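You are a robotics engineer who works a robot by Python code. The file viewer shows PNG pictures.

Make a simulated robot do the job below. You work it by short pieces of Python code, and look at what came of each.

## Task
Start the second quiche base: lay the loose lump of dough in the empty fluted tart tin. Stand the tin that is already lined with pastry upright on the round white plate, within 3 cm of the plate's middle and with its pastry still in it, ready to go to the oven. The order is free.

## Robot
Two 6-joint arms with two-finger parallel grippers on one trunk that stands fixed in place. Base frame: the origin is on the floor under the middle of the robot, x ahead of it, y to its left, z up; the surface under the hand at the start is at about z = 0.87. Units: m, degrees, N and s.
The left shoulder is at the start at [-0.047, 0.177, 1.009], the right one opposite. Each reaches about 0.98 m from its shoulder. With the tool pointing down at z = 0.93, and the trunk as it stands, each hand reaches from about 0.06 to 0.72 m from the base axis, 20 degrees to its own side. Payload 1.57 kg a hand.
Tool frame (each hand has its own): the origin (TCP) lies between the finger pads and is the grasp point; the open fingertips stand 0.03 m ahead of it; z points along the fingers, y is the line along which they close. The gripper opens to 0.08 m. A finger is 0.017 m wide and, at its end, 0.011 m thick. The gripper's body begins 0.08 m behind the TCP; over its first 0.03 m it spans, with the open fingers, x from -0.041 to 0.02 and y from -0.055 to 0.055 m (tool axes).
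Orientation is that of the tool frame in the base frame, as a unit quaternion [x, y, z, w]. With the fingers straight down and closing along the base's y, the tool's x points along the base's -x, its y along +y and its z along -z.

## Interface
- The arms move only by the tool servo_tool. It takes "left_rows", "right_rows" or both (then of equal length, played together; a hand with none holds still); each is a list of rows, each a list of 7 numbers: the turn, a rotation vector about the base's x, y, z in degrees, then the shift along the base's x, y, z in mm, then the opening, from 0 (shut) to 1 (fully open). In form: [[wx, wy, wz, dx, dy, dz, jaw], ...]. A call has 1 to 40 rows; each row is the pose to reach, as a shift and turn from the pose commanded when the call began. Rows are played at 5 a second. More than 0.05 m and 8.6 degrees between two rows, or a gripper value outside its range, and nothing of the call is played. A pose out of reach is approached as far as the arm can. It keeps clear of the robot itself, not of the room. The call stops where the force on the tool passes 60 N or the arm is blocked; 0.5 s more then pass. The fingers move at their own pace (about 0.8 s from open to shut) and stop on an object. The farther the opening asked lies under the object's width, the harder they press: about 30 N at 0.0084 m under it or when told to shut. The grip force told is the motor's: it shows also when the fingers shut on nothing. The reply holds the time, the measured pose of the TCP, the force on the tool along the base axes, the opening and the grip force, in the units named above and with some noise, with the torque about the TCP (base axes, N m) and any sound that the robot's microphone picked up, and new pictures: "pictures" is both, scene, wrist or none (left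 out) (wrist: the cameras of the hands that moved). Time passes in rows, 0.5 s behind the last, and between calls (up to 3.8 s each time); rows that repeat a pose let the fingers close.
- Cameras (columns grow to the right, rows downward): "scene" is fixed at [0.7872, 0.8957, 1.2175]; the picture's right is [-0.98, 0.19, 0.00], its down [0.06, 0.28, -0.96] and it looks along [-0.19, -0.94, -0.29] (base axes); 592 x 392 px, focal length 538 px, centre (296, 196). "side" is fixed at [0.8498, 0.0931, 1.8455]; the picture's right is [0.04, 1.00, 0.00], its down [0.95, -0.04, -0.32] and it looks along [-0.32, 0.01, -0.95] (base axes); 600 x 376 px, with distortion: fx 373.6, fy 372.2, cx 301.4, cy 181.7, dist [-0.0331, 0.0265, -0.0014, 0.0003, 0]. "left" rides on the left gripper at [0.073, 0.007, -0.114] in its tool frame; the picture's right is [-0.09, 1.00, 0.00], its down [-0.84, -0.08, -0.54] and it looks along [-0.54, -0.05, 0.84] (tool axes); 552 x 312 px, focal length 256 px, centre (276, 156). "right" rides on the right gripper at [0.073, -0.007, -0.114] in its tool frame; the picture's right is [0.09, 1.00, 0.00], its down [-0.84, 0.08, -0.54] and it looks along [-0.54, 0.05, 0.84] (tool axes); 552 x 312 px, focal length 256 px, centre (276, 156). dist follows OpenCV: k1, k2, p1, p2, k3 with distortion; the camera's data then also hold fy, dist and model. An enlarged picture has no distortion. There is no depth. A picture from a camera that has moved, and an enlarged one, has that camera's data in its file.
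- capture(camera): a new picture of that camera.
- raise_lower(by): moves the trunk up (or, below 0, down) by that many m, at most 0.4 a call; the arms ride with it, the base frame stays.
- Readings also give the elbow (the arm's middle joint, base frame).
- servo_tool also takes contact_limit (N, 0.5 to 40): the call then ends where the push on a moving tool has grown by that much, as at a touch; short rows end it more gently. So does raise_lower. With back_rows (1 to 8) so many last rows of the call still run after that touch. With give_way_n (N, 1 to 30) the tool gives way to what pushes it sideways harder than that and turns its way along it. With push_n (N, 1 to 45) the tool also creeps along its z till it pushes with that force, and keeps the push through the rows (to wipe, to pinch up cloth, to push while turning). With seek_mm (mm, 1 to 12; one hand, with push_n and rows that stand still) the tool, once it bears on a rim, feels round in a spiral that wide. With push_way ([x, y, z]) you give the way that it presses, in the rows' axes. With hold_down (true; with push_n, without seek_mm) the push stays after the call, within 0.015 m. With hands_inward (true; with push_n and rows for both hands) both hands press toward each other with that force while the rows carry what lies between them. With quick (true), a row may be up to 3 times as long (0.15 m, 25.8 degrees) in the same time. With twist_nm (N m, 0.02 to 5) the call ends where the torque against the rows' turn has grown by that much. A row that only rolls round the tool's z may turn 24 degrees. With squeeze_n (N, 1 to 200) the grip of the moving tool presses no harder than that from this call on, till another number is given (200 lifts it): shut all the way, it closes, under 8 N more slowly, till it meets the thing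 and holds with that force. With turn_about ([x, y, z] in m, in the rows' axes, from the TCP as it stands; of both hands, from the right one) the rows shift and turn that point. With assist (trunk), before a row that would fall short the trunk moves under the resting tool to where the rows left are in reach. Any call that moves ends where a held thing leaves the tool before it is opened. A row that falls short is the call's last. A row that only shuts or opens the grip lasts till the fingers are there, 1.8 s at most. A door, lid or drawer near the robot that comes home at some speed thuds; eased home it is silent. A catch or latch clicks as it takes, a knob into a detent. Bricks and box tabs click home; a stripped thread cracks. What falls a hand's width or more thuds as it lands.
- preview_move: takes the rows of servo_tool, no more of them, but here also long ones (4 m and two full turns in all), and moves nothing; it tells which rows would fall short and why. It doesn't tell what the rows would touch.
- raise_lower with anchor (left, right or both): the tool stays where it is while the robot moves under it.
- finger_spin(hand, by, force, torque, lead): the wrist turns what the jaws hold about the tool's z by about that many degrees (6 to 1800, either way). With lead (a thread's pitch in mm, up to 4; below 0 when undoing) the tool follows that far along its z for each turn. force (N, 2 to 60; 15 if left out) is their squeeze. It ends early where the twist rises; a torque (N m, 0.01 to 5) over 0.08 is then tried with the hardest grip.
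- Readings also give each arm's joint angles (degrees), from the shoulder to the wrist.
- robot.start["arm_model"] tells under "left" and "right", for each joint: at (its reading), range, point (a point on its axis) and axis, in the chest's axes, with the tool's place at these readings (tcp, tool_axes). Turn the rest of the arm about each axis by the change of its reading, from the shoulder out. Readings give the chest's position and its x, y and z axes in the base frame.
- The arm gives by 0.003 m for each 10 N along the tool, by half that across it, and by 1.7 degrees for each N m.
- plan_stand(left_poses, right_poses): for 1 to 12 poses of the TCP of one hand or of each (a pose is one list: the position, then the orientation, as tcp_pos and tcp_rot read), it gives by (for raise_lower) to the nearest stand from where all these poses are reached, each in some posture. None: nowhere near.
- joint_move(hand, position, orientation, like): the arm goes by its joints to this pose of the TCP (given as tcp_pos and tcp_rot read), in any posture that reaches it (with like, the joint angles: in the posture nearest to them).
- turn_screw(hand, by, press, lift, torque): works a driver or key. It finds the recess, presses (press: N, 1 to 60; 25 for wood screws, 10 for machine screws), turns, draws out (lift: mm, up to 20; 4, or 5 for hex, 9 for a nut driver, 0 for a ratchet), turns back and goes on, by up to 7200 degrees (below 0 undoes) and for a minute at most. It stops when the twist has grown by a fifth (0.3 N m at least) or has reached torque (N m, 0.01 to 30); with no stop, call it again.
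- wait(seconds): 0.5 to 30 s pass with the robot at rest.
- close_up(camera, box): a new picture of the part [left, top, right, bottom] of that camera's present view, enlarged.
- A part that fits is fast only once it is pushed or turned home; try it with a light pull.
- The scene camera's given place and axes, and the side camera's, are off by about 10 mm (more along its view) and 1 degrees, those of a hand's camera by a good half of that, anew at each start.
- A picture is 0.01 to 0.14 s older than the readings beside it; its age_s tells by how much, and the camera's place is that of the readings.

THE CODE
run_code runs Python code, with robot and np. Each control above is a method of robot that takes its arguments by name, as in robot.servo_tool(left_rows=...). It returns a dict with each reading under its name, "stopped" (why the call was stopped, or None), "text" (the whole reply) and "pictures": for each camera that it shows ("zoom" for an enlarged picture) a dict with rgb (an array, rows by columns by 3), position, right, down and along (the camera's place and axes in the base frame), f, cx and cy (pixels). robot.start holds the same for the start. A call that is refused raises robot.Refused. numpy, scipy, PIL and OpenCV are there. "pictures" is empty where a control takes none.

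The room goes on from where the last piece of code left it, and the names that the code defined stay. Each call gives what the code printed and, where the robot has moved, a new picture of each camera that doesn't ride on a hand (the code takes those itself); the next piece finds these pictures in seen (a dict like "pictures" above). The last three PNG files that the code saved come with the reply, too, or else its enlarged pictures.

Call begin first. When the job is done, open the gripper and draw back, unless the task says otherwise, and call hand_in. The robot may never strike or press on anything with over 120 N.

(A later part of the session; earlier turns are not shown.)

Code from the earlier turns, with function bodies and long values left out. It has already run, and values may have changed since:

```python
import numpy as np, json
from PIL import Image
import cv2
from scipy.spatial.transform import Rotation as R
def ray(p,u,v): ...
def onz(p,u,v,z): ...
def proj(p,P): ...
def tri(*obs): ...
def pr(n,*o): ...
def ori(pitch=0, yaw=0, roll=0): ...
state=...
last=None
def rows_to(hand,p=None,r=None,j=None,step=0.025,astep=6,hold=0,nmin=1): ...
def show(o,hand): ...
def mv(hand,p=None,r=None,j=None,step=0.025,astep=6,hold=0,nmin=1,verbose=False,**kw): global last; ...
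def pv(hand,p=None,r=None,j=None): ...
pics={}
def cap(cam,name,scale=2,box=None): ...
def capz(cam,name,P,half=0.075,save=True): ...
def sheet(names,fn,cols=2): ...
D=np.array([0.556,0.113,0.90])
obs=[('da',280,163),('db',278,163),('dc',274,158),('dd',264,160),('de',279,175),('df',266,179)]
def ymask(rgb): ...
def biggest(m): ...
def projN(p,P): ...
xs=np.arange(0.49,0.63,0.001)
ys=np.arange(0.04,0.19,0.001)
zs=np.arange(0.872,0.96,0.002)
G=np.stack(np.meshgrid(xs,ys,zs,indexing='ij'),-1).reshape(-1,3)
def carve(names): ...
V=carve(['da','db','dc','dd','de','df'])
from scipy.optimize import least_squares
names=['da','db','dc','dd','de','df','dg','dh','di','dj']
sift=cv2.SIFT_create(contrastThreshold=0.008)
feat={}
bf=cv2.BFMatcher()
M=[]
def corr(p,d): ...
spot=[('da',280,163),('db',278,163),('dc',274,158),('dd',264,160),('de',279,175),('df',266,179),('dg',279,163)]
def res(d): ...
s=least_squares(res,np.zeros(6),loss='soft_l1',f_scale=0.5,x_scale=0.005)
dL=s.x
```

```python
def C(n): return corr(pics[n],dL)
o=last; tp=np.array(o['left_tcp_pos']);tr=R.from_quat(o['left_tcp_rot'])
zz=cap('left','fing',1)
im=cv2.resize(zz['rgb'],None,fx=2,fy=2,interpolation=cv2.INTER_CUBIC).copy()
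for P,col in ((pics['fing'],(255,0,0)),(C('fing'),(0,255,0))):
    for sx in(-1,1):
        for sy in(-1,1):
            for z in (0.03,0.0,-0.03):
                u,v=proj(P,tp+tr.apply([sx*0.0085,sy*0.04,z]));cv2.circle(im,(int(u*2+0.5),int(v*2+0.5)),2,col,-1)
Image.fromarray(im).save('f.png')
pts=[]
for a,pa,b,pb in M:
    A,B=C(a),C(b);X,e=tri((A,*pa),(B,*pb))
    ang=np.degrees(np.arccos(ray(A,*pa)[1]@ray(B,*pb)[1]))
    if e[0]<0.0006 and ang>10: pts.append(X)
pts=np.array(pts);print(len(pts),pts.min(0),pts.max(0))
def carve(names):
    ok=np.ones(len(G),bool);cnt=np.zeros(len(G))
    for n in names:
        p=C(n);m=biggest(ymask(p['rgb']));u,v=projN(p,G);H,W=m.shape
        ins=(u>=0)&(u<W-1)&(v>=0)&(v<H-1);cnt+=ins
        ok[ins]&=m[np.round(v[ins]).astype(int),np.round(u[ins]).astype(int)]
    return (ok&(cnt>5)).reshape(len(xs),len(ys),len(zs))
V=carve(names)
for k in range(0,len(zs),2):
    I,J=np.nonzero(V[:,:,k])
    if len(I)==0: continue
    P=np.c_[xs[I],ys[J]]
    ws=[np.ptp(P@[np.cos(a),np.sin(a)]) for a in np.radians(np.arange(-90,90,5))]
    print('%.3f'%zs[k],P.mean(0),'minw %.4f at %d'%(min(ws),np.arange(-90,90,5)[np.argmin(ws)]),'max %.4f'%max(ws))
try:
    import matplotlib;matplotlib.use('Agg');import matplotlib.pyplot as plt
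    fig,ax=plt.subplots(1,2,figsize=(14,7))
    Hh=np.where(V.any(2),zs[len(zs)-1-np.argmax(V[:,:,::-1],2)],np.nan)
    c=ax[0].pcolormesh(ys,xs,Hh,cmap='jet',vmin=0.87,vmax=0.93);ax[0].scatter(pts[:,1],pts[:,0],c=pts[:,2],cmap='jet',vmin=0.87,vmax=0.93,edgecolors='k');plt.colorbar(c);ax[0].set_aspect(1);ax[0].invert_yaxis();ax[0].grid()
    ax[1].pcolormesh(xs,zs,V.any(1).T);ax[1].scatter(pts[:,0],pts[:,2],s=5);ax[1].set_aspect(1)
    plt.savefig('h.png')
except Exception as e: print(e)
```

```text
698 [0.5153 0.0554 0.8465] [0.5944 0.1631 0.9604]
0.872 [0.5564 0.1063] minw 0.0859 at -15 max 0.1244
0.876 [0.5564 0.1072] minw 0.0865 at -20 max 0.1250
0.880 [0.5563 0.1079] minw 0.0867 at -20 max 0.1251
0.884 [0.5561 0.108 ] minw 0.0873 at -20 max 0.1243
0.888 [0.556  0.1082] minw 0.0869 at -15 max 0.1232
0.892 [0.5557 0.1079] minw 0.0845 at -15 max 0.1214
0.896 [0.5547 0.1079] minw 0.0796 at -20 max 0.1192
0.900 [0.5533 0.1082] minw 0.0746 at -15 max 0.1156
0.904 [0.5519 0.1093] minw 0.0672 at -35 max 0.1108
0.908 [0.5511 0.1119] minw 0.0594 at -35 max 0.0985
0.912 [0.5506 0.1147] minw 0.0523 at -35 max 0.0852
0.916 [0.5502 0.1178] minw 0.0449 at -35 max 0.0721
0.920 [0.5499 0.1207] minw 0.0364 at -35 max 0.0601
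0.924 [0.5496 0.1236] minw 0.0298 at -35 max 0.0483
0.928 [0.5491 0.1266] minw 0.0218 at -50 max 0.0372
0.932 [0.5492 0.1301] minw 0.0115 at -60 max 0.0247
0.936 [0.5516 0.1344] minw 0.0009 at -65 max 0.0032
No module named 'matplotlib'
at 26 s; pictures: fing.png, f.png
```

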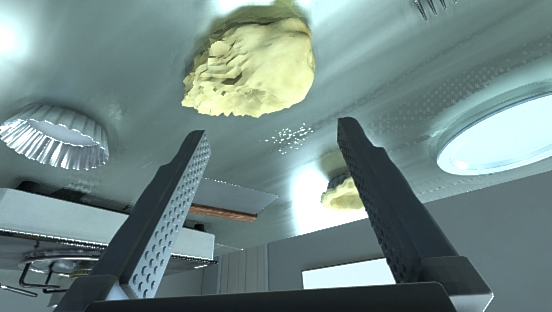

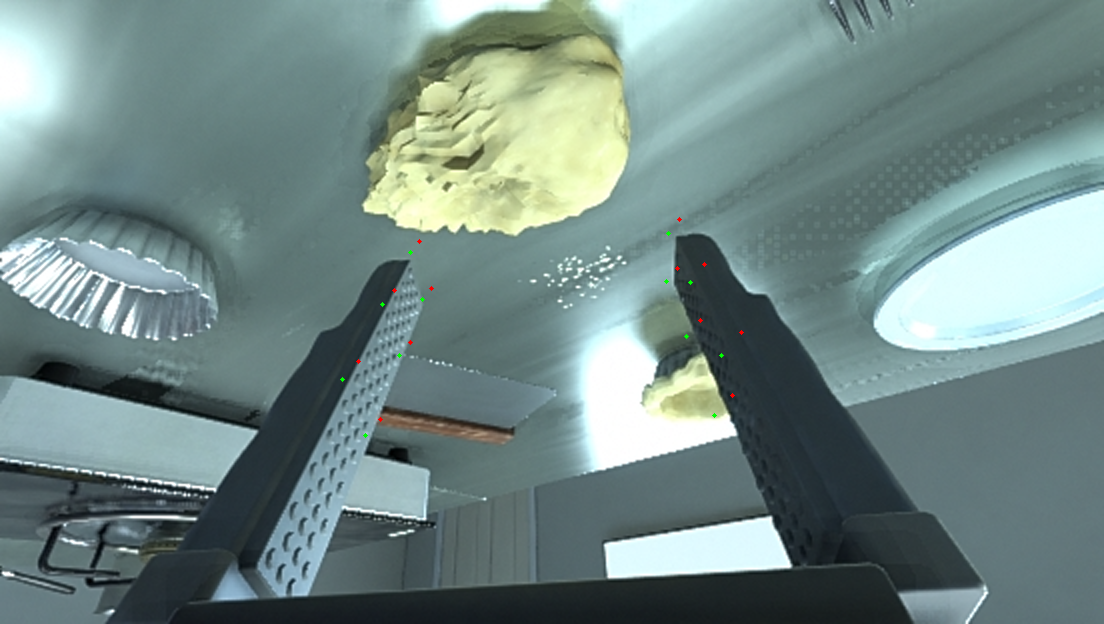

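```python
zf=cap('left','fz',2,box=[180,100,370,207])
tp=np.array(last['left_tcp_pos']);tr=R.from_quat(last['left_tcp_rot'])
def topmap(V,pts,fn,x0=0.49,y0=0.04,S=6000):
    Hh=np.where(V.any(2),zs[len(zs)-1-np.argmax(V[:,:,::-1],2)],0)
    im=np.full((int(0.14*S),int(0.15*S),3),255,np.uint8)
    def px(x,y): return int((y-y0)*S),int((x-x0)*S)
    def col(z): return tuple(int(c) for c in cv2.applyColorMap(np.uint8([[np.clip((z-0.87)/0.05,0,1)*255]]),cv2.COLORMAP_JET)[0,0][::-1])
    for v in np.arange(0.49,0.63,0.01): cv2.line(im,px(v,y0),px(v,0.19),(210,210,210));cv2.putText(im,'%.2f'%v,px(v,y0),0,0.45,(0,0,0))
    for v in np.arange(0.04,0.19,0.01): cv2.line(im,px(x0,v),px(0.63,v),(210,210,210));cv2.putText(im,'%.2f'%v,px(x0+0.003,v),0,0.45,(0,0,0))
    for k in range(4,20,2):
        cs,_=cv2.findContours(V[:,:,k].astype(np.uint8),cv2.RETR_EXTERNAL,cv2.CHAIN_APPROX_NONE)
        for c in cs: cv2.polylines(im,[np.array([px(xs[i],ys[j]) for j,i in c[:,0]])],True,col(zs[k]))
    for P in pts: cv2.circle(im,px(P[0],P[1]),4,col(P[2]),-1)
    for i,z in enumerate(np.arange(0.87,0.921,0.005)): cv2.putText(im,'%.3f'%z,(840,100+20*i),0,0.5,col(z),2)
    Image.fromarray(im).save(fn)
topmap(V,pts,'h.png')
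```

```text
at 26 s; pictures: fz.png, h.png
```

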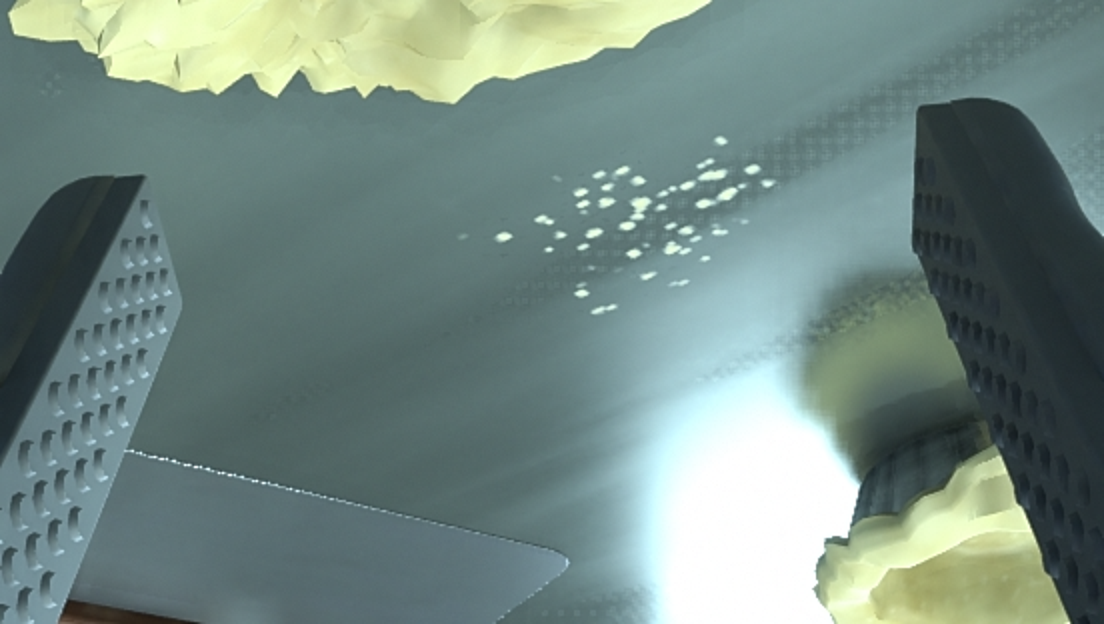

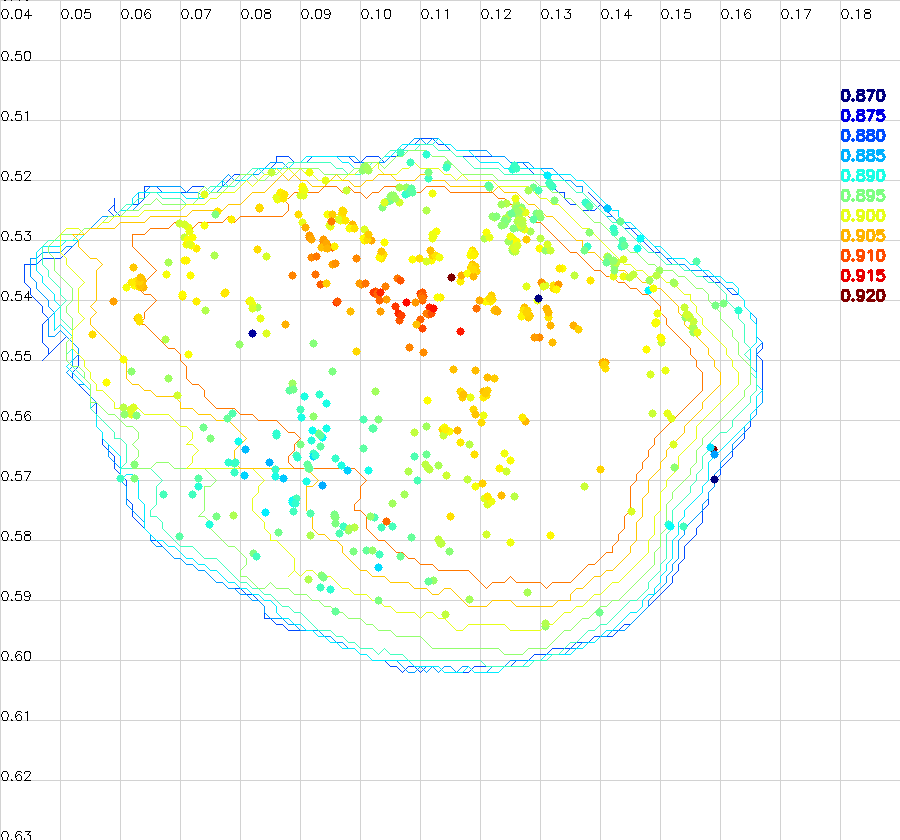

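```python
FT=[((146,176),(1,-1)),((182,303),(-1,-1)),((917,106),(1,1)),((912,245),(-1,1))]
tp0,tr0=tp.copy(),tr
def res2(x):
    d=x[:6];r=list(res(d));P=corr(pics['fz'],d)
    for (u,v),(sx,sy) in FT:
        q=proj(P,tp0+tr0.apply([sx*x[6],sy*x[7],x[8]]))
        r+=list((q-np.array([u,v])/2)*0.2*3)
    r+=[(x[6]-0.0085)/0.001,(x[7]-0.04)/0.0003,(x[8]-0.03)/0.0005]
    return np.array(r)
s=least_squares(res2,np.r_[dL,0.0085,0.04,0.03],loss='soft_l1',f_scale=0.7,x_scale=0.005)
print(s.x[:3]*1000,np.degrees(s.x[3:6]),s.x[6:],np.median(np.abs(s.fun)),s.fun[-11:])
dL2=s.x[:6]
print(tri(*[(corr(pics[n],dL2),u,v) for n,u,v in spot]))
T=np.array([0.838,0.064,0.895])
pv('left',[0.72,0.07,1.03],ori(25,-8))
mv('left',[0.62,0.11,1.03],ori(20,-15))
mv('left',[0.73,0.07,1.03],ori(25,-8));capz('left','ta',T,0.07)
pv('left',[0.75,0.07,0.97],ori(50,-8))
mv('left',[0.75,0.07,0.97],ori(50,-8));capz('left','tb',T,0.06)
sheet(['ta','tb','ta_full','tb_full'],'s.png')
```

```text
[ 2.7617 -7.775   0.1735] [-1.047   0.0238 -0.3   ] [0.0084 0.0402 0.0295] 0.47834095012331457 [-0.817  -2.6318 -0.8221 -1.1264 -3.7957  0.3218 -4.165   0.226  -0.131
  0.533  -1.0467]
(array([0.5558, 0.1168, 0.9005]), [0.0002582609899326528, 0.001169782267438448, 0.0005381920916127428, 0.00021162520899754532, 0.0007168384686846745, 0.0011904602010684195, 0.0005533153359100474])
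every row is in reach
t 26.9 stop None pos [0.6173, 0.108, 1.0305] F [-0.2, 0.3, -0.2] T [-0.03, 0.05, -0.01] w 0.0798 gf 0.1 J [-5.0, 24.5, 0.0, 91.9, 2.9, 62.9, -11.1] elb [0.1321, 0.1635, 1.2986]
   err mm 3.4 deg 0.3
t 28.4 stop None pos [0.7312, 0.0687, 1.0313] F [-0.6, 0.1, -0.2] T [-0.01, 0.0, -0.01] w 0.0798 gf 0.1 J [-8.3, 46.8, 0.0, 77.0, -1.3, 58.0, 0.5] elb [0.2306, 0.1411, 1.2118]
   err mm 2.2 deg 0.2
every row is in reach
t 29.8 stop None pos [0.751, 0.0686, 0.9705] F [0.1, -0.8, -0.4] T [0.02, -0.03, -0.02] w 0.0798 gf 0.1 J [-7.8, 38.4, 0.0, 106.2, -0.8, 32.5, -0.2] elb [0.1947, 0.1472, 1.2479]
   err mm 1.8 deg 0.3
at 30 s; pictures: scene, side, s.png
```

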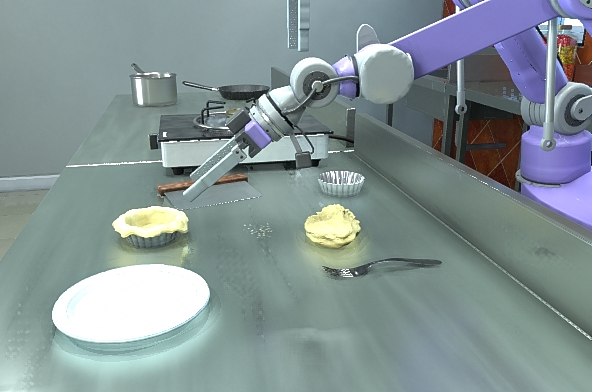

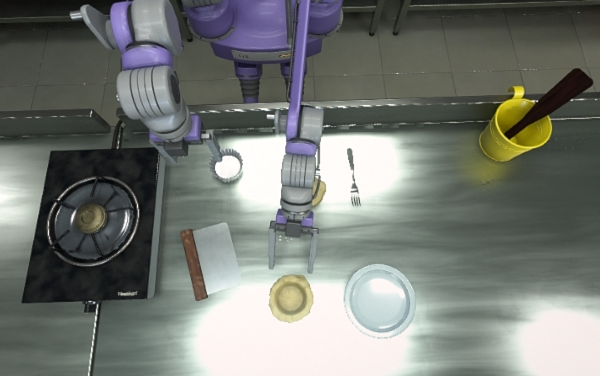

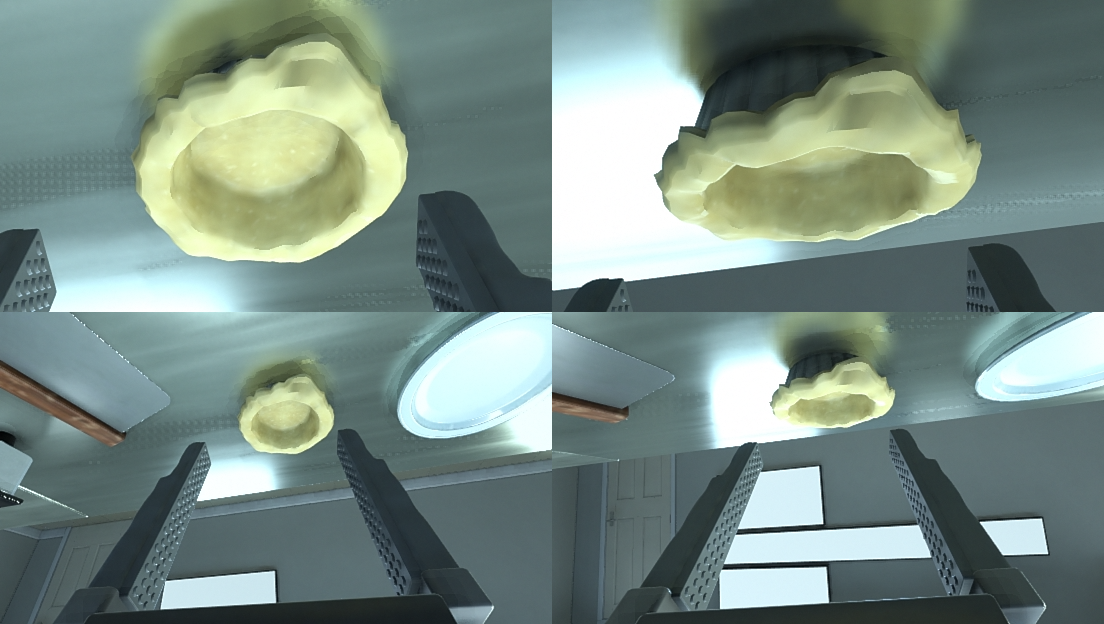

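```python
dL=dL2
pv('left',[0.755,0.07,0.95],ori(58,-8))
mv('left',[0.755,0.07,0.955],ori(58,-8));capz('left','tc',T,0.06)
pv('left',[0.765,0.03,0.965],ori(55,22))
mv('left',[0.765,0.03,0.965],ori(55,22));capz('left','td',T,0.06)
pv('left',[0.78,0.12,0.965],ori(55,-42))
mv('left',[0.78,0.12,0.965],ori(55,-42));capz('left','te',T,0.06)
pv('left',[0.76,0.10,1.02],ori(30,-30))
mv('left',[0.76,0.10,1.02],ori(30,-30));capz('left','tf',T,0.07)
for n in ('tc','td','te','tf'): pics[n+'_r']={'rgb':pics[n]['rgb'][::-1,::-1]}
sheet(['tc_r','td_r','te_r','tf_r'],'s.png')
```

```text
every row is in reach
t 30.7 stop None pos [0.7519, 0.069, 0.9554] F [1.0, 0.1, 0.4] T [0.01, -0.01, -0.01] w 0.0798 gf 0.0 J [-7.7, 39.2, 0.0, 113.4, -0.4, 24.7, -0.5] elb [0.1996, 0.1463, 1.2466]
   err mm 3.3 deg 0.2
every row is in reach
t 32.4 stop None pos [0.7633, 0.03, 0.9637] F [-1.4, -0.1, 0.1] T [0.01, 0.0, 0.01] w 0.0798 gf 0.1 J [-18.8, 47.6, 0.0, 102.7, -49.8, 46.9, 63.1] elb [0.2193, 0.0948, 1.2081]
   err mm 2.1 deg 0.3
every row is in reach
t 35.0 stop None pos [0.7795, 0.1204, 0.9637] F [-0.1, 0.1, 0.3] T [-0.01, 0.02, -0.02] w 0.0798 gf 0.2 J [5.4, 50.7, 0.0, 98.8, 51.0, 51.4, -68.9] elb [0.2451, 0.1998, 1.1902]
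   err mm 1.4 deg 0.2
every row is in reach
t 36.4 stop None pos [0.758, 0.1011, 1.0197] F [0.3, 0.2, 0.1] T [0.01, -0.03, 0.0] w 0.0798 gf 0.2 J [-1.8, 53.0, 0.0, 74.8, 16.2, 57.0, -34.1] elb [0.2495, 0.1699, 1.1788]
   err mm 2.3 deg 0.2
at 36 s; pictures: scene, side, s.png
```

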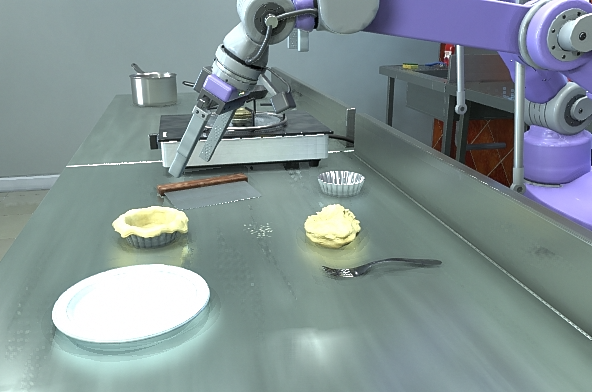

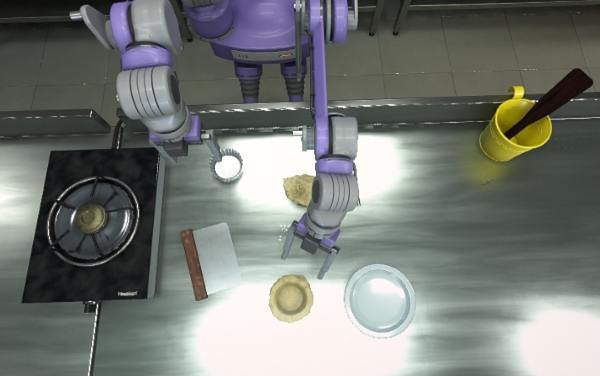

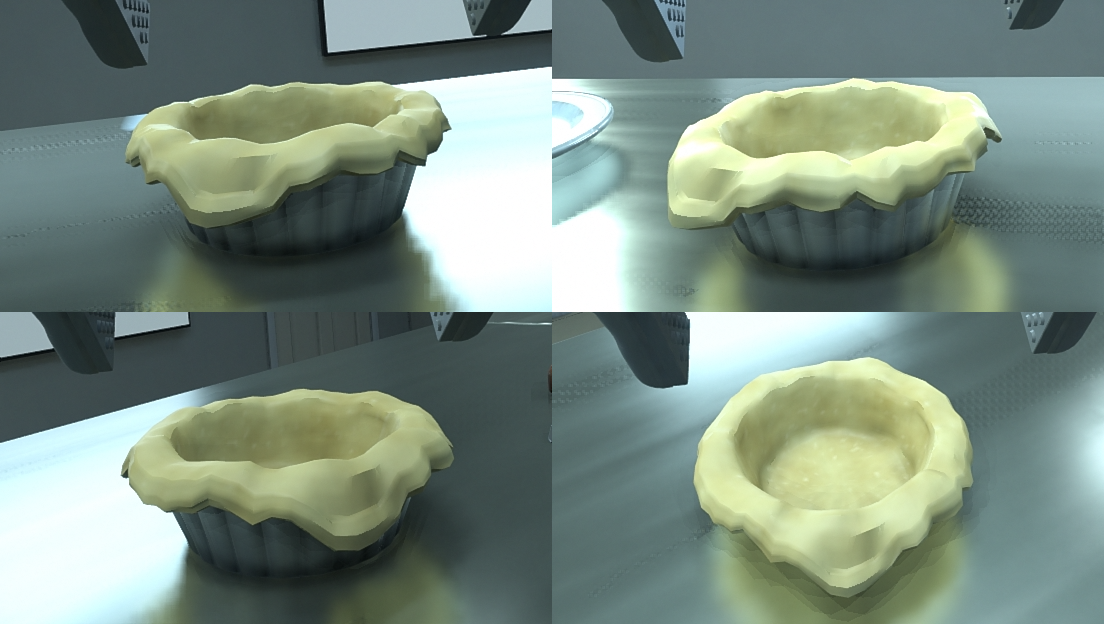

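```python
def un(n,u,v):
    H,W=pics[n]['rgb'].shape[:2];return (n,W-1-u,H-1-v)
def fitcirc(obs,x0,zfix=None):
    rs=[ray(C(n) if isinstance(n,str) else n,u,v) for n,u,v in obs]
    th=np.linspace(0,2*np.pi,1440)
    def f(x):
        z=x[3] if zfix is None else zfix
        P=np.c_[x[0]+x[2]*np.cos(th),x[1]+x[2]*np.sin(th),np.full_like(th,z)];r=[]
        for o,d in rs:
            q=P-o;e=np.linalg.norm(q-np.outer(q@d,d),axis=1).min()
            X=o+d*(z-o[2])/d[2];r.append(e*np.sign(np.hypot(*(X[:2]-x[:2]))-x[2])*1000)
        return r
    s=least_squares(f,x0,x_scale=0.01,diff_step=1e-3);print(s.x,'rms mm %.2f'%np.sqrt(np.mean(s.fun**2)));return s.x
bot=[un('tc',*q) for q in [(188,232),(215,249),(260,256),(310,253),(360,241),(403,213)]]+[un('td',*q) for q in [(183,232),(208,255),(248,266),(298,267),(348,254),(388,232),(399,215)]]+[un('te',*q) for q in [(190,241),(220,258),(270,264),(320,260)]]
cb=fitcirc(bot,[0.838,0.064,0.036,0.872])
rim=[un('tf',*q) for q in [(184,130),(197,95),(230,72),(275,64),(330,72),(365,95),(380,130),(365,168),(330,191),(280,199),(230,190),(197,165)]]+[un('td',*q) for q in [(169,132),(200,104),(260,91),(330,90),(385,105),(394,122)]]+[un('te',*q) for q in [(172,132),(205,100),(270,89),(340,88),(385,103)]]+[('ta',*q) for q in [(171,190),(195,135),(270,110),(340,130),(365,175),(340,226),(270,248),(200,230)]]
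cr=fitcirc(rim,[0.838,0.064,0.038,0.90])
fl=[un('tf',*q) for q in [(208,168),(230,132),(285,116),(340,130),(363,160)]]+[('ta',*q) for q in [(192,150),(215,182),(265,193),(315,178),(338,145)]]
cf=fitcirc(fl,[0.838,0.064,0.03,0.88])
for n,u,v in [un('tc',417,166),un('tc',404,212),un('td',412,172),un('td',400,212),un('te',174,201),un('te',189,238),('tb',146,128),('tb',157,88)]:
    o,d=ray(C(n),u,v);t=((cb[:2]-o[:2])@d[:2])/(d[:2]@d[:2]);X=o+t*d;print(n,'r %.4f z %.4f'%(np.hypot(*(X[:2]-cb[:2])),X[2]))
for nm,ob in {'droopL':[un('tc',190,222),un('td',122,226),un('te',333,237)],'droopR':[un('tc',277,206),un('td',171,223),un('te',392,216)],'notch':[un('td',304,194),un('tc',398,152)],'tip':[un('td',338,209),un('tc',423,165)],'tipL':[un('te',253,212),un('tc',146,182)]}.items():
    X,e=tri(*[(C(n),u,v) for n,u,v in ob]);print(nm,X,'r %.4f ang %.0f'%(np.hypot(*(X[:2]-cb[:2])),np.degrees(np.arctan2(X[1]-cb[1],X[0]-cb[0]))),np.round(e,4))
```

```text
[0.8375 0.0619 0.0372 0.8717] rms mm 0.57
[0.8397 0.0616 0.0397 0.9051] rms mm 1.13
[0.8384 0.0616 0.0311 0.8844] rms mm 0.67
tc r 0.0435 z 0.8861
tc r 0.0381 z 0.8707
td r 0.0418 z 0.8852
td r 0.0370 z 0.8713
te r 0.0398 z 0.8801
te r 0.0357 z 0.8665
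tb r 0.0397 z 0.8811
tb r 0.0353 z 0.8665
droopL [0.7893 0.0962 0.8876] r 0.0592 ang 145 [0.0016 0.0024 0.0008]
droopR [0.7842 0.0761 0.89  ] r 0.0552 ang 165 [0.003  0.0013 0.0022]
notch [0.7856 0.0395 0.9005] r 0.0566 ang -157 [0.0012 0.0012]
tip [0.7885 0.0316 0.8956] r 0.0576 ang -148 [0.0008 0.0008]
tipL [0.8064 0.108  0.8954] r 0.0556 ang 124 [0.0007 0.0007]
at 36 s; pictures: none, as the robot has not moved
```

```python
PL=np.array([0.852,0.285,0.88])
mv('left',[0.72,0.27,1.06],ori(22,5));capz('left','pa',PL,0.10)
mv('left',[0.75,0.28,0.98],ori(45,5));capz('left','pb',PL,0.085)
mv('left',[0.74,0.22,1.03],ori(32,30));capz('left','pc',PL,0.095)
for n in ('pa','pb','pc'):
    im=Image.fromarray(pics[n]['rgb']);im.resize((im.width*2,im.height*2),Image.BICUBIC).save(n+'.png')
```

```text
t 38.6 stop None pos [0.7193, 0.2716, 1.0598] F [-0.3, -0.1, 0.1] T [-0.02, -0.04, -0.02] w 0.0798 gf 0.1 J [7.8, 47.8, 0.0, 69.9, 2.4, 60.7, -3.3] elb [0.2331, 0.2098, 1.2094]
   err mm 1.8 deg 0.2
t 39.8 stop None pos [0.7496, 0.2792, 0.9815] F [0.3, 0.3, -0.2] T [-0.03, 0.0, -0.01] w 0.0798 gf 0.0 J [8.2, 38.8, 0.0, 100.7, 4.9, 38.0, -5.3] elb [0.1981, 0.208, 1.2473]
   err mm 1.7 deg 0.3
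t 41.3 stop None pos [0.7385, 0.2183, 1.0335] F [-0.3, 0.5, -0.1] T [-0.01, 0.01, 0.02] w 0.0798 gf 0.0 J [-1.5, 44.3, 0.0, 80.9, -19.7, 56.4, 38.6] elb [0.2226, 0.1719, 1.2218]
   err mm 4.2 deg 0.1
clock: 41.3
left_tcp_pos: [0.7385, 0.2183, 1.0335]
left_tcp_rot: [-0.249, 0.928, 0.072, 0.266]
left_contact_force: [-0.3, 0.5, -0.1]
left_wrist_torque: [-0.01, 0.01, 0.02]
left_grip_width: 0.0798
left_grasp_force: 0.0
left_joint angles: [-1.5, 44.3, 0.0, 80.9, -19.7, 56.4, 38.6]
left_elbow: [0.2226, 0.1719, 1.2218]
right_tcp_pos: [0.563, -0.1131, 1.1754]
right_tcp_rot: [0.0, 1.0, 0.0, 0.001]
right_contact_force: [-0.1, 0.2, -0.5]
right_wrist_torque: [0.0, 0.01, 0.03]
right_grip_width: 0.0802
right_grasp_force: 0.0
right_joint angles: [-6.5, 35.1, 0.0, 55.6, -0.8, 82.7, 6.5]
right_elbow: [0.1848, -0.152, 1.2666]
left joints allow a turn about the tool's z of: [210.0, -130.0]
trunk travel left (down, up): [-0.29, 0.038]
chest position: [-0.0756, -0.0005, 1.0126]
chest axes: [[0.9919, 0.0, -0.1266], [0.0, 1.0, 0.0001], [0.1266, -0.0001, 0.9919]]
at 41 s; pictures: scene, side, pa.png, pb.png, pc.png
```

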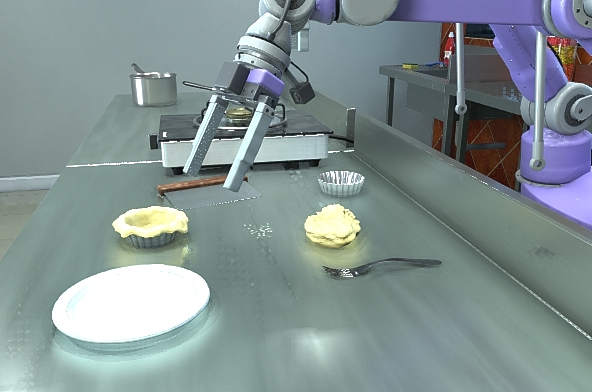

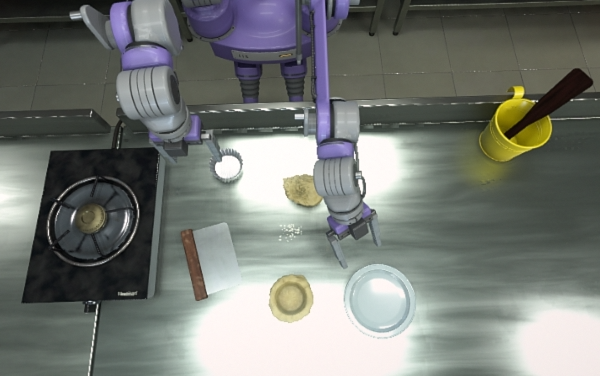

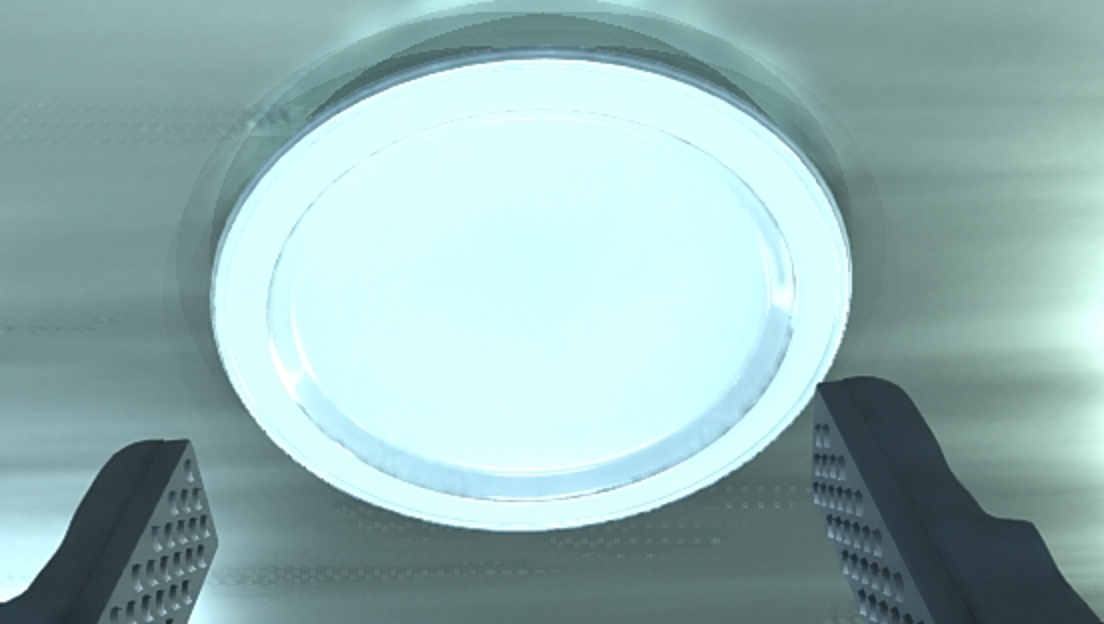

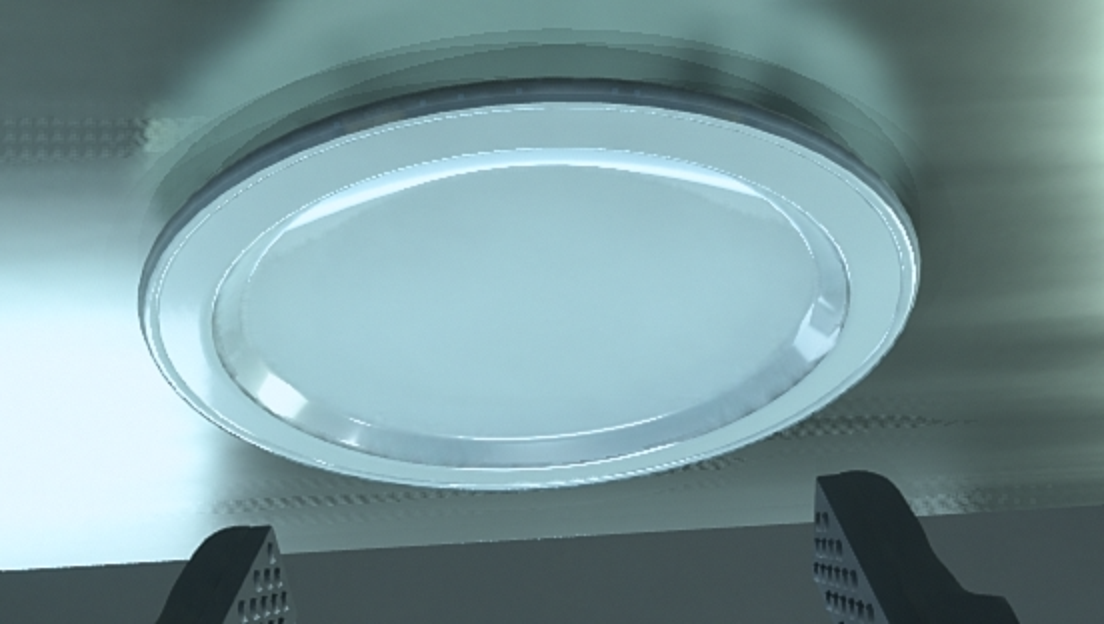

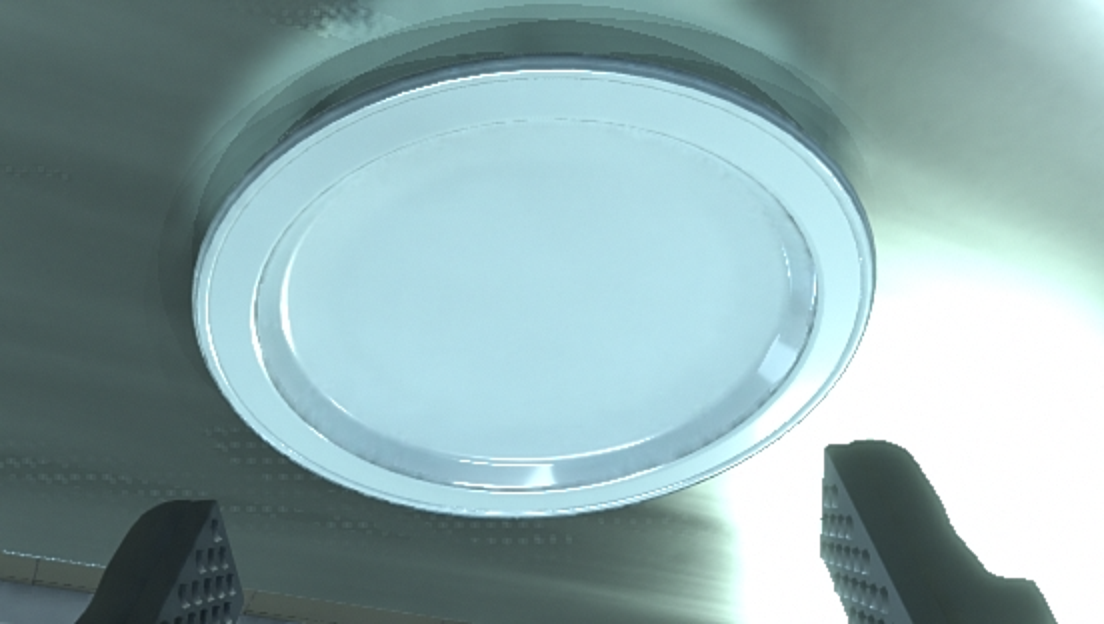

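```python
def h(n,L): return [(n,u/2-0.25,v/2-0.25) for u,v in L]
outer=h('pa',[(211,300),(260,445),(400,512),(520,532),(700,490),(851,275),(800,150),(290,145)])+h('pb',[(138,305),(220,430),(500,491),(760,440),(920,265)])+h('pc',[(192,300),(280,450),(500,518),(740,462),(876,275)])
co=fitcirc(outer,[0.85,0.285,0.088,0.888])
well=h('pa',[(268,305),(340,180),(540,109),(720,160),(795,285),(740,420),(520,500),(340,440)])+h('pb',[(213,315),(300,210),(560,147),(780,195),(849,285),(760,405),(500,467),(290,420)])+h('pc',[(254,310),(340,180),(560,119),(750,175),(818,280),(730,430),(510,490),(320,435)])
cw=fitcirc(well,[0.85,0.285,0.07,0.885])
flo=h('pa',[(293,310),(540,118),(772,290),(520,472),(360,425),(680,430)])+h('pb',[(245,305),(560,165),(815,270),(500,438),(350,420),(650,418)])+h('pc',[(284,310),(790,275),(520,461),(350,415),(660,432)])
cpf=fitcirc(flo,[0.85,0.285,0.06,0.878])
YAW=10;rg=ori(45,YAW,-90);Mg=rg.as_matrix();print(Mg)
er=-np.array([np.cos(np.radians(YAW)),np.sin(np.radians(YAW)),0]);ez=np.array([0,0,1.]);tz=Mg[:,2];nn=(-er+ez)/np.sqrt(2)
c0=np.array([0.838,0.0618,0])
tipo=c0+er*0.0425+ez*0.886   # outer finger's inner tip edge at the grip
def tcp_for(tipo,w): return tipo+nn*w/2-tz*0.03
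pre=tcp_for(tipo-nn*0.003,0.036)-tz*0.05
print(pre)
pv('left',[0.73,0.05,1.0],rg)
mv('left',[0.73,0.05,1.0],rg,j=0.45)
mv('left',pre,rg,step=0.015,hold=2)
cap('left','g1');
z=cap('scene','g1s',2,box=[90,150,250,256])
```

```text
[0.852  0.2814 0.0892 0.8905] rms mm 1.06
[0.8532 0.2824 0.0748 0.8866] rms mm 0.90
[0.8511 0.2818 0.0673 0.8828] rms mm 0.72
[[ 0.1736 -0.6964  0.6964]
 [-0.9848 -0.1228  0.1228]
 [-0.     -0.7071 -0.7071]]
[0.7509 0.0464 0.9532]
every row is in reach
t 44.2 stop None pos [0.7294, 0.0483, 1.0012] F [-0.1, -0.1, -0.4] T [0.0, -0.01, 0.0] w 0.036 gf 0.1 J [-14.5, 36.7, 0.0, 99.0, -27.1, 43.4, 126.7] elb [0.1863, 0.1254, 1.2555]
   err mm 2.2 deg 0.1
t 45.5 stop None pos [0.7516, 0.0437, 0.9552] F [-0.3, -0.6, -0.2] T [-0.01, 0.04, 0.0] w 0.036 gf 0.0 J [-14.3, 43.7, 0.0, 102.1, -26.9, 43.3, 126.3] elb [0.2138, 0.1167, 1.2233]
   err mm 3.5 deg 0.3
at 46 s; pictures: scene, side, g1.png, g1s.png
```

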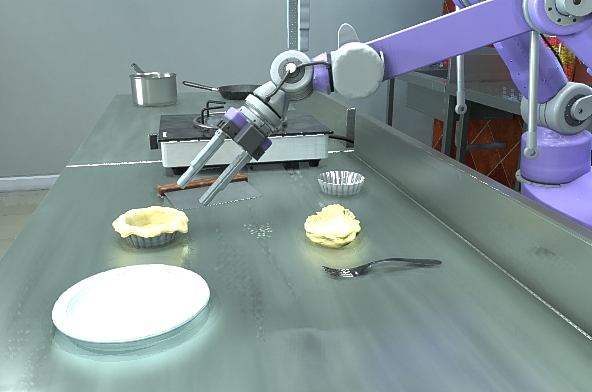

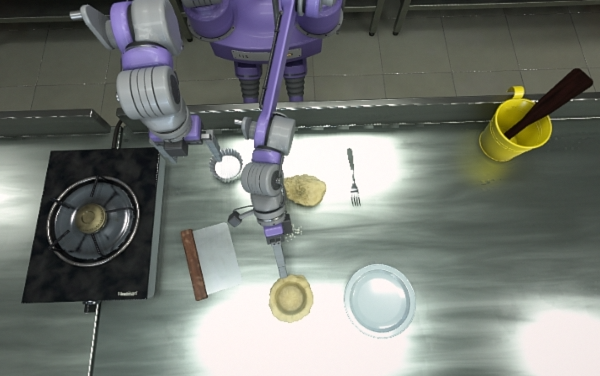

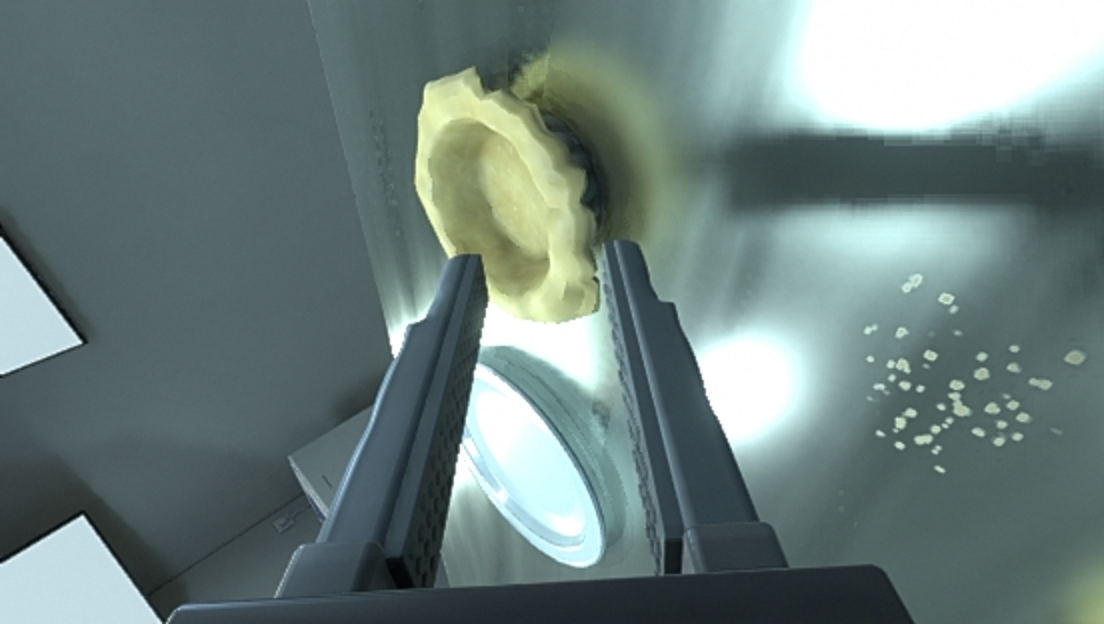

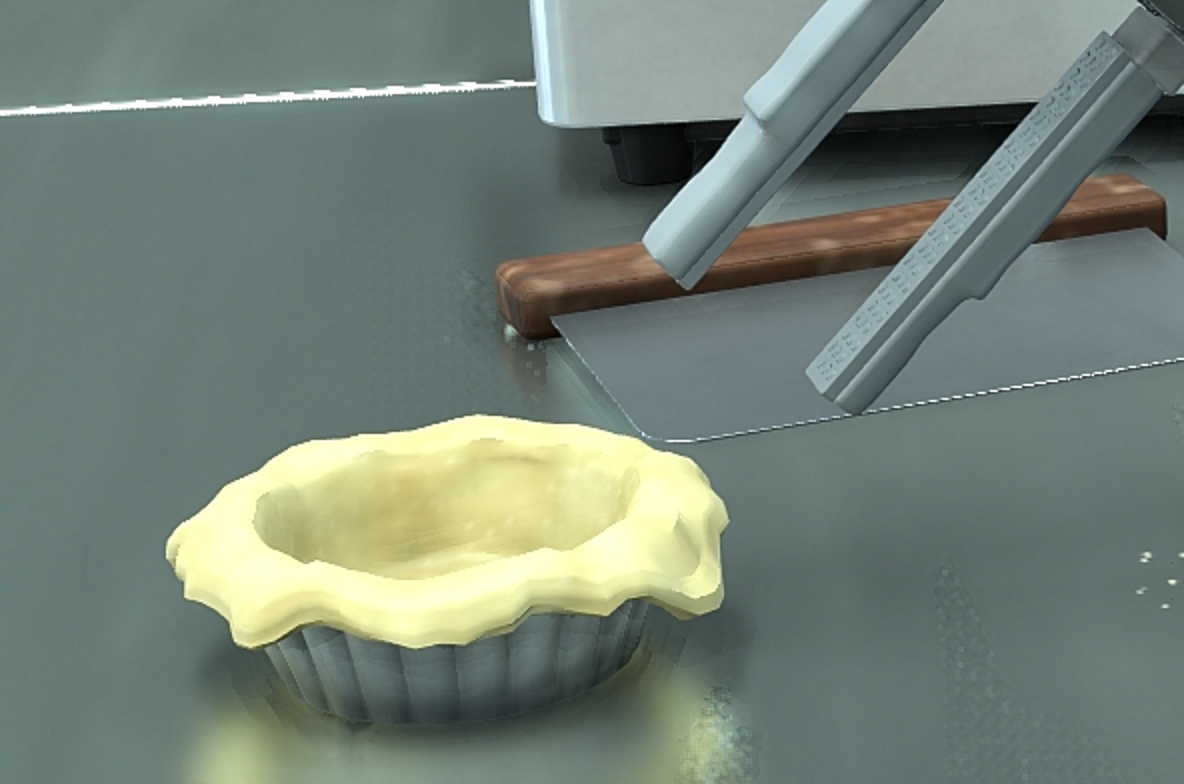

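```python
def sync(hand,o=None):
    o=o or last
    state[hand]['p']=np.array(o[hand+'_tcp_pos']);state[hand]['r']=R.from_quat(o[hand+'_tcp_rot'])
def fine(hand,p,r,**kw):
    sync(hand);return mv(hand,p,r,**kw)
goal=tcp_for(tipo-nn*0.003,0.036)
fine('left',goal-tz*0.022,rg,step=0.008,hold=2,contact_limit=4)
print(goal-tz*0.022)
def tips(hand='left'):
    o=last;p=np.array(o[hand+'_tcp_pos']);r=R.from_quat(o[hand+'_tcp_rot']);w=o[hand+'_grip_width']
    return [p+r.apply([0,s*w/2,0.03]) for s in (1,-1)]
for t in tips(): print('r %.4f z %.4f lat %.4f'%((t-c0)@er,t[2],(t-c0)@np.cross(ez,er)))
cap('left','g2',2,box=[180,60,370,167]);
z=cap('scene','g2s',2,box=[100,180,220,260])
```

```text
t 47.2 stop None pos [0.768, 0.0522, 0.9328] F [0.3, -0.7, -0.5] T [-0.04, 0.0, -0.03] w 0.036 gf 0.0 J [-13.3, 47.9, 0.0, 102.2, -26.3, 43.1, 125.6] elb [0.2293, 0.1174, 1.203]
   err mm 3.4 deg 0.4
[0.7704 0.0499 0.9334]
r 0.0621 z 0.8989 lat -0.0028
r 0.0366 z 0.9244 lat -0.0029
at 47 s; pictures: scene, side, g2.png, g2s.png
```

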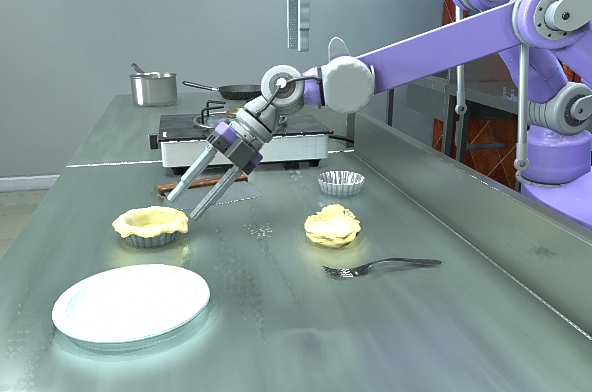

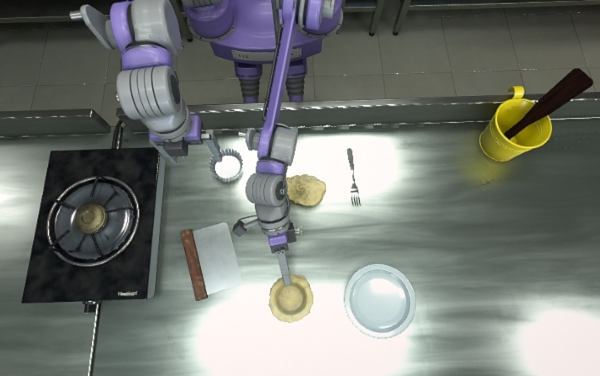

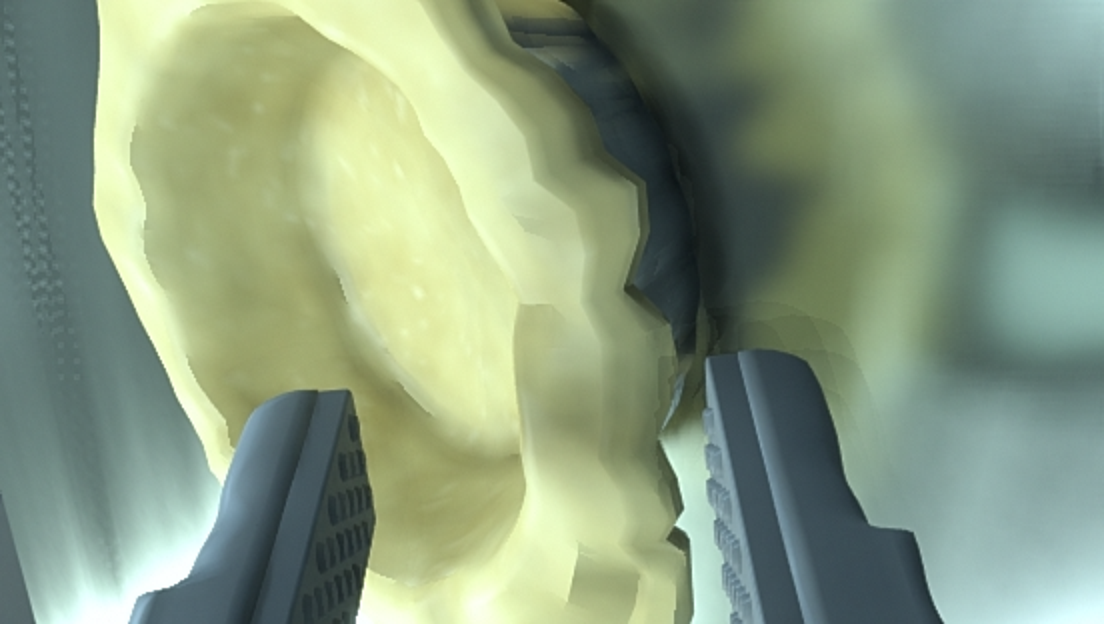

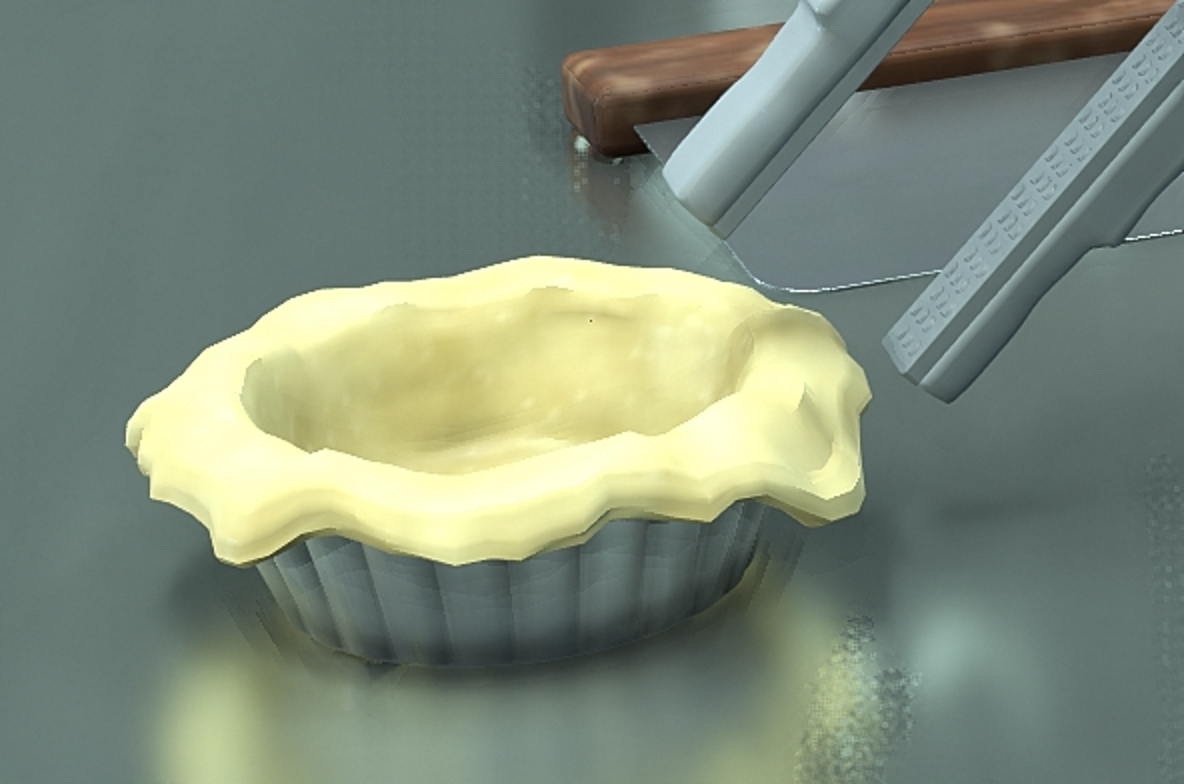

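```python
def rel(hand,d=(0,0,0),w=(0,0,0),j=None,n=1,hold=1,**kw):
    global last
    j0=state[hand]['j'];j=j0 if j is None else j
    d=np.array(d,float);w=np.array(w,float)
    rows=[[float(x) for x in (*(w*k/n),*(d*1000*k/n),j0+(j-j0)*k/n)] for k in range(1,n+1)];rows+=[rows[-1]]*hold
    o=robot.servo_tool(**{hand+'_rows':rows},**kw);last=o;state[hand]['j']=j;sync(hand,o);show(o,hand)
    if o['stopped']: print(o['text'])
    for l in o['text'].split('\n'):
        if 'sound' in l or 'heard' in l: print(l)
    return o
def ptips():
    for t in tips(): print('   r %.4f z %.4f lat %.4f'%((t-c0)@er,t[2],(t-c0)@np.cross(ez,er)))
rel('left',tz*0.012,n=4,hold=2,contact_limit=3);ptips()
rel('left',tz*0.009,n=4,hold=2,contact_limit=3);ptips()
cap('left','g3',2,box=[180,60,370,167]);
z=cap('scene','g3s',2,box=[100,180,220,260])
```

```text
t 48.6 stop None pos [0.7768, 0.0538, 0.9249] F [0.5, 0.3, 1.0] T [-0.02, 0.05, 0.02] w 0.036 gf 0.0 J [-13.0, 50.2, 0.0, 101.9, -26.0, 43.0, 125.2] elb [0.2351, 0.1174, 1.1935]
   r 0.0531 z 0.8910 lat -0.0029
   r 0.0277 z 0.9165 lat -0.0030
t 50.0 stop None pos [0.7823, 0.0551, 0.9171] F [-0.2, 0.4, 0.0] T [-0.02, 0.03, 0.02] w 0.036 gf 0.1 J [-12.7, 51.7, 0.0, 101.7, -25.8, 42.9, 124.8] elb [0.2392, 0.1168, 1.1873]
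   r 0.0475 z 0.8832 lat -0.0032
   r 0.0221 z 0.9087 lat -0.0033
at 50 s; pictures: scene, side, g3.png, g3s.png
```

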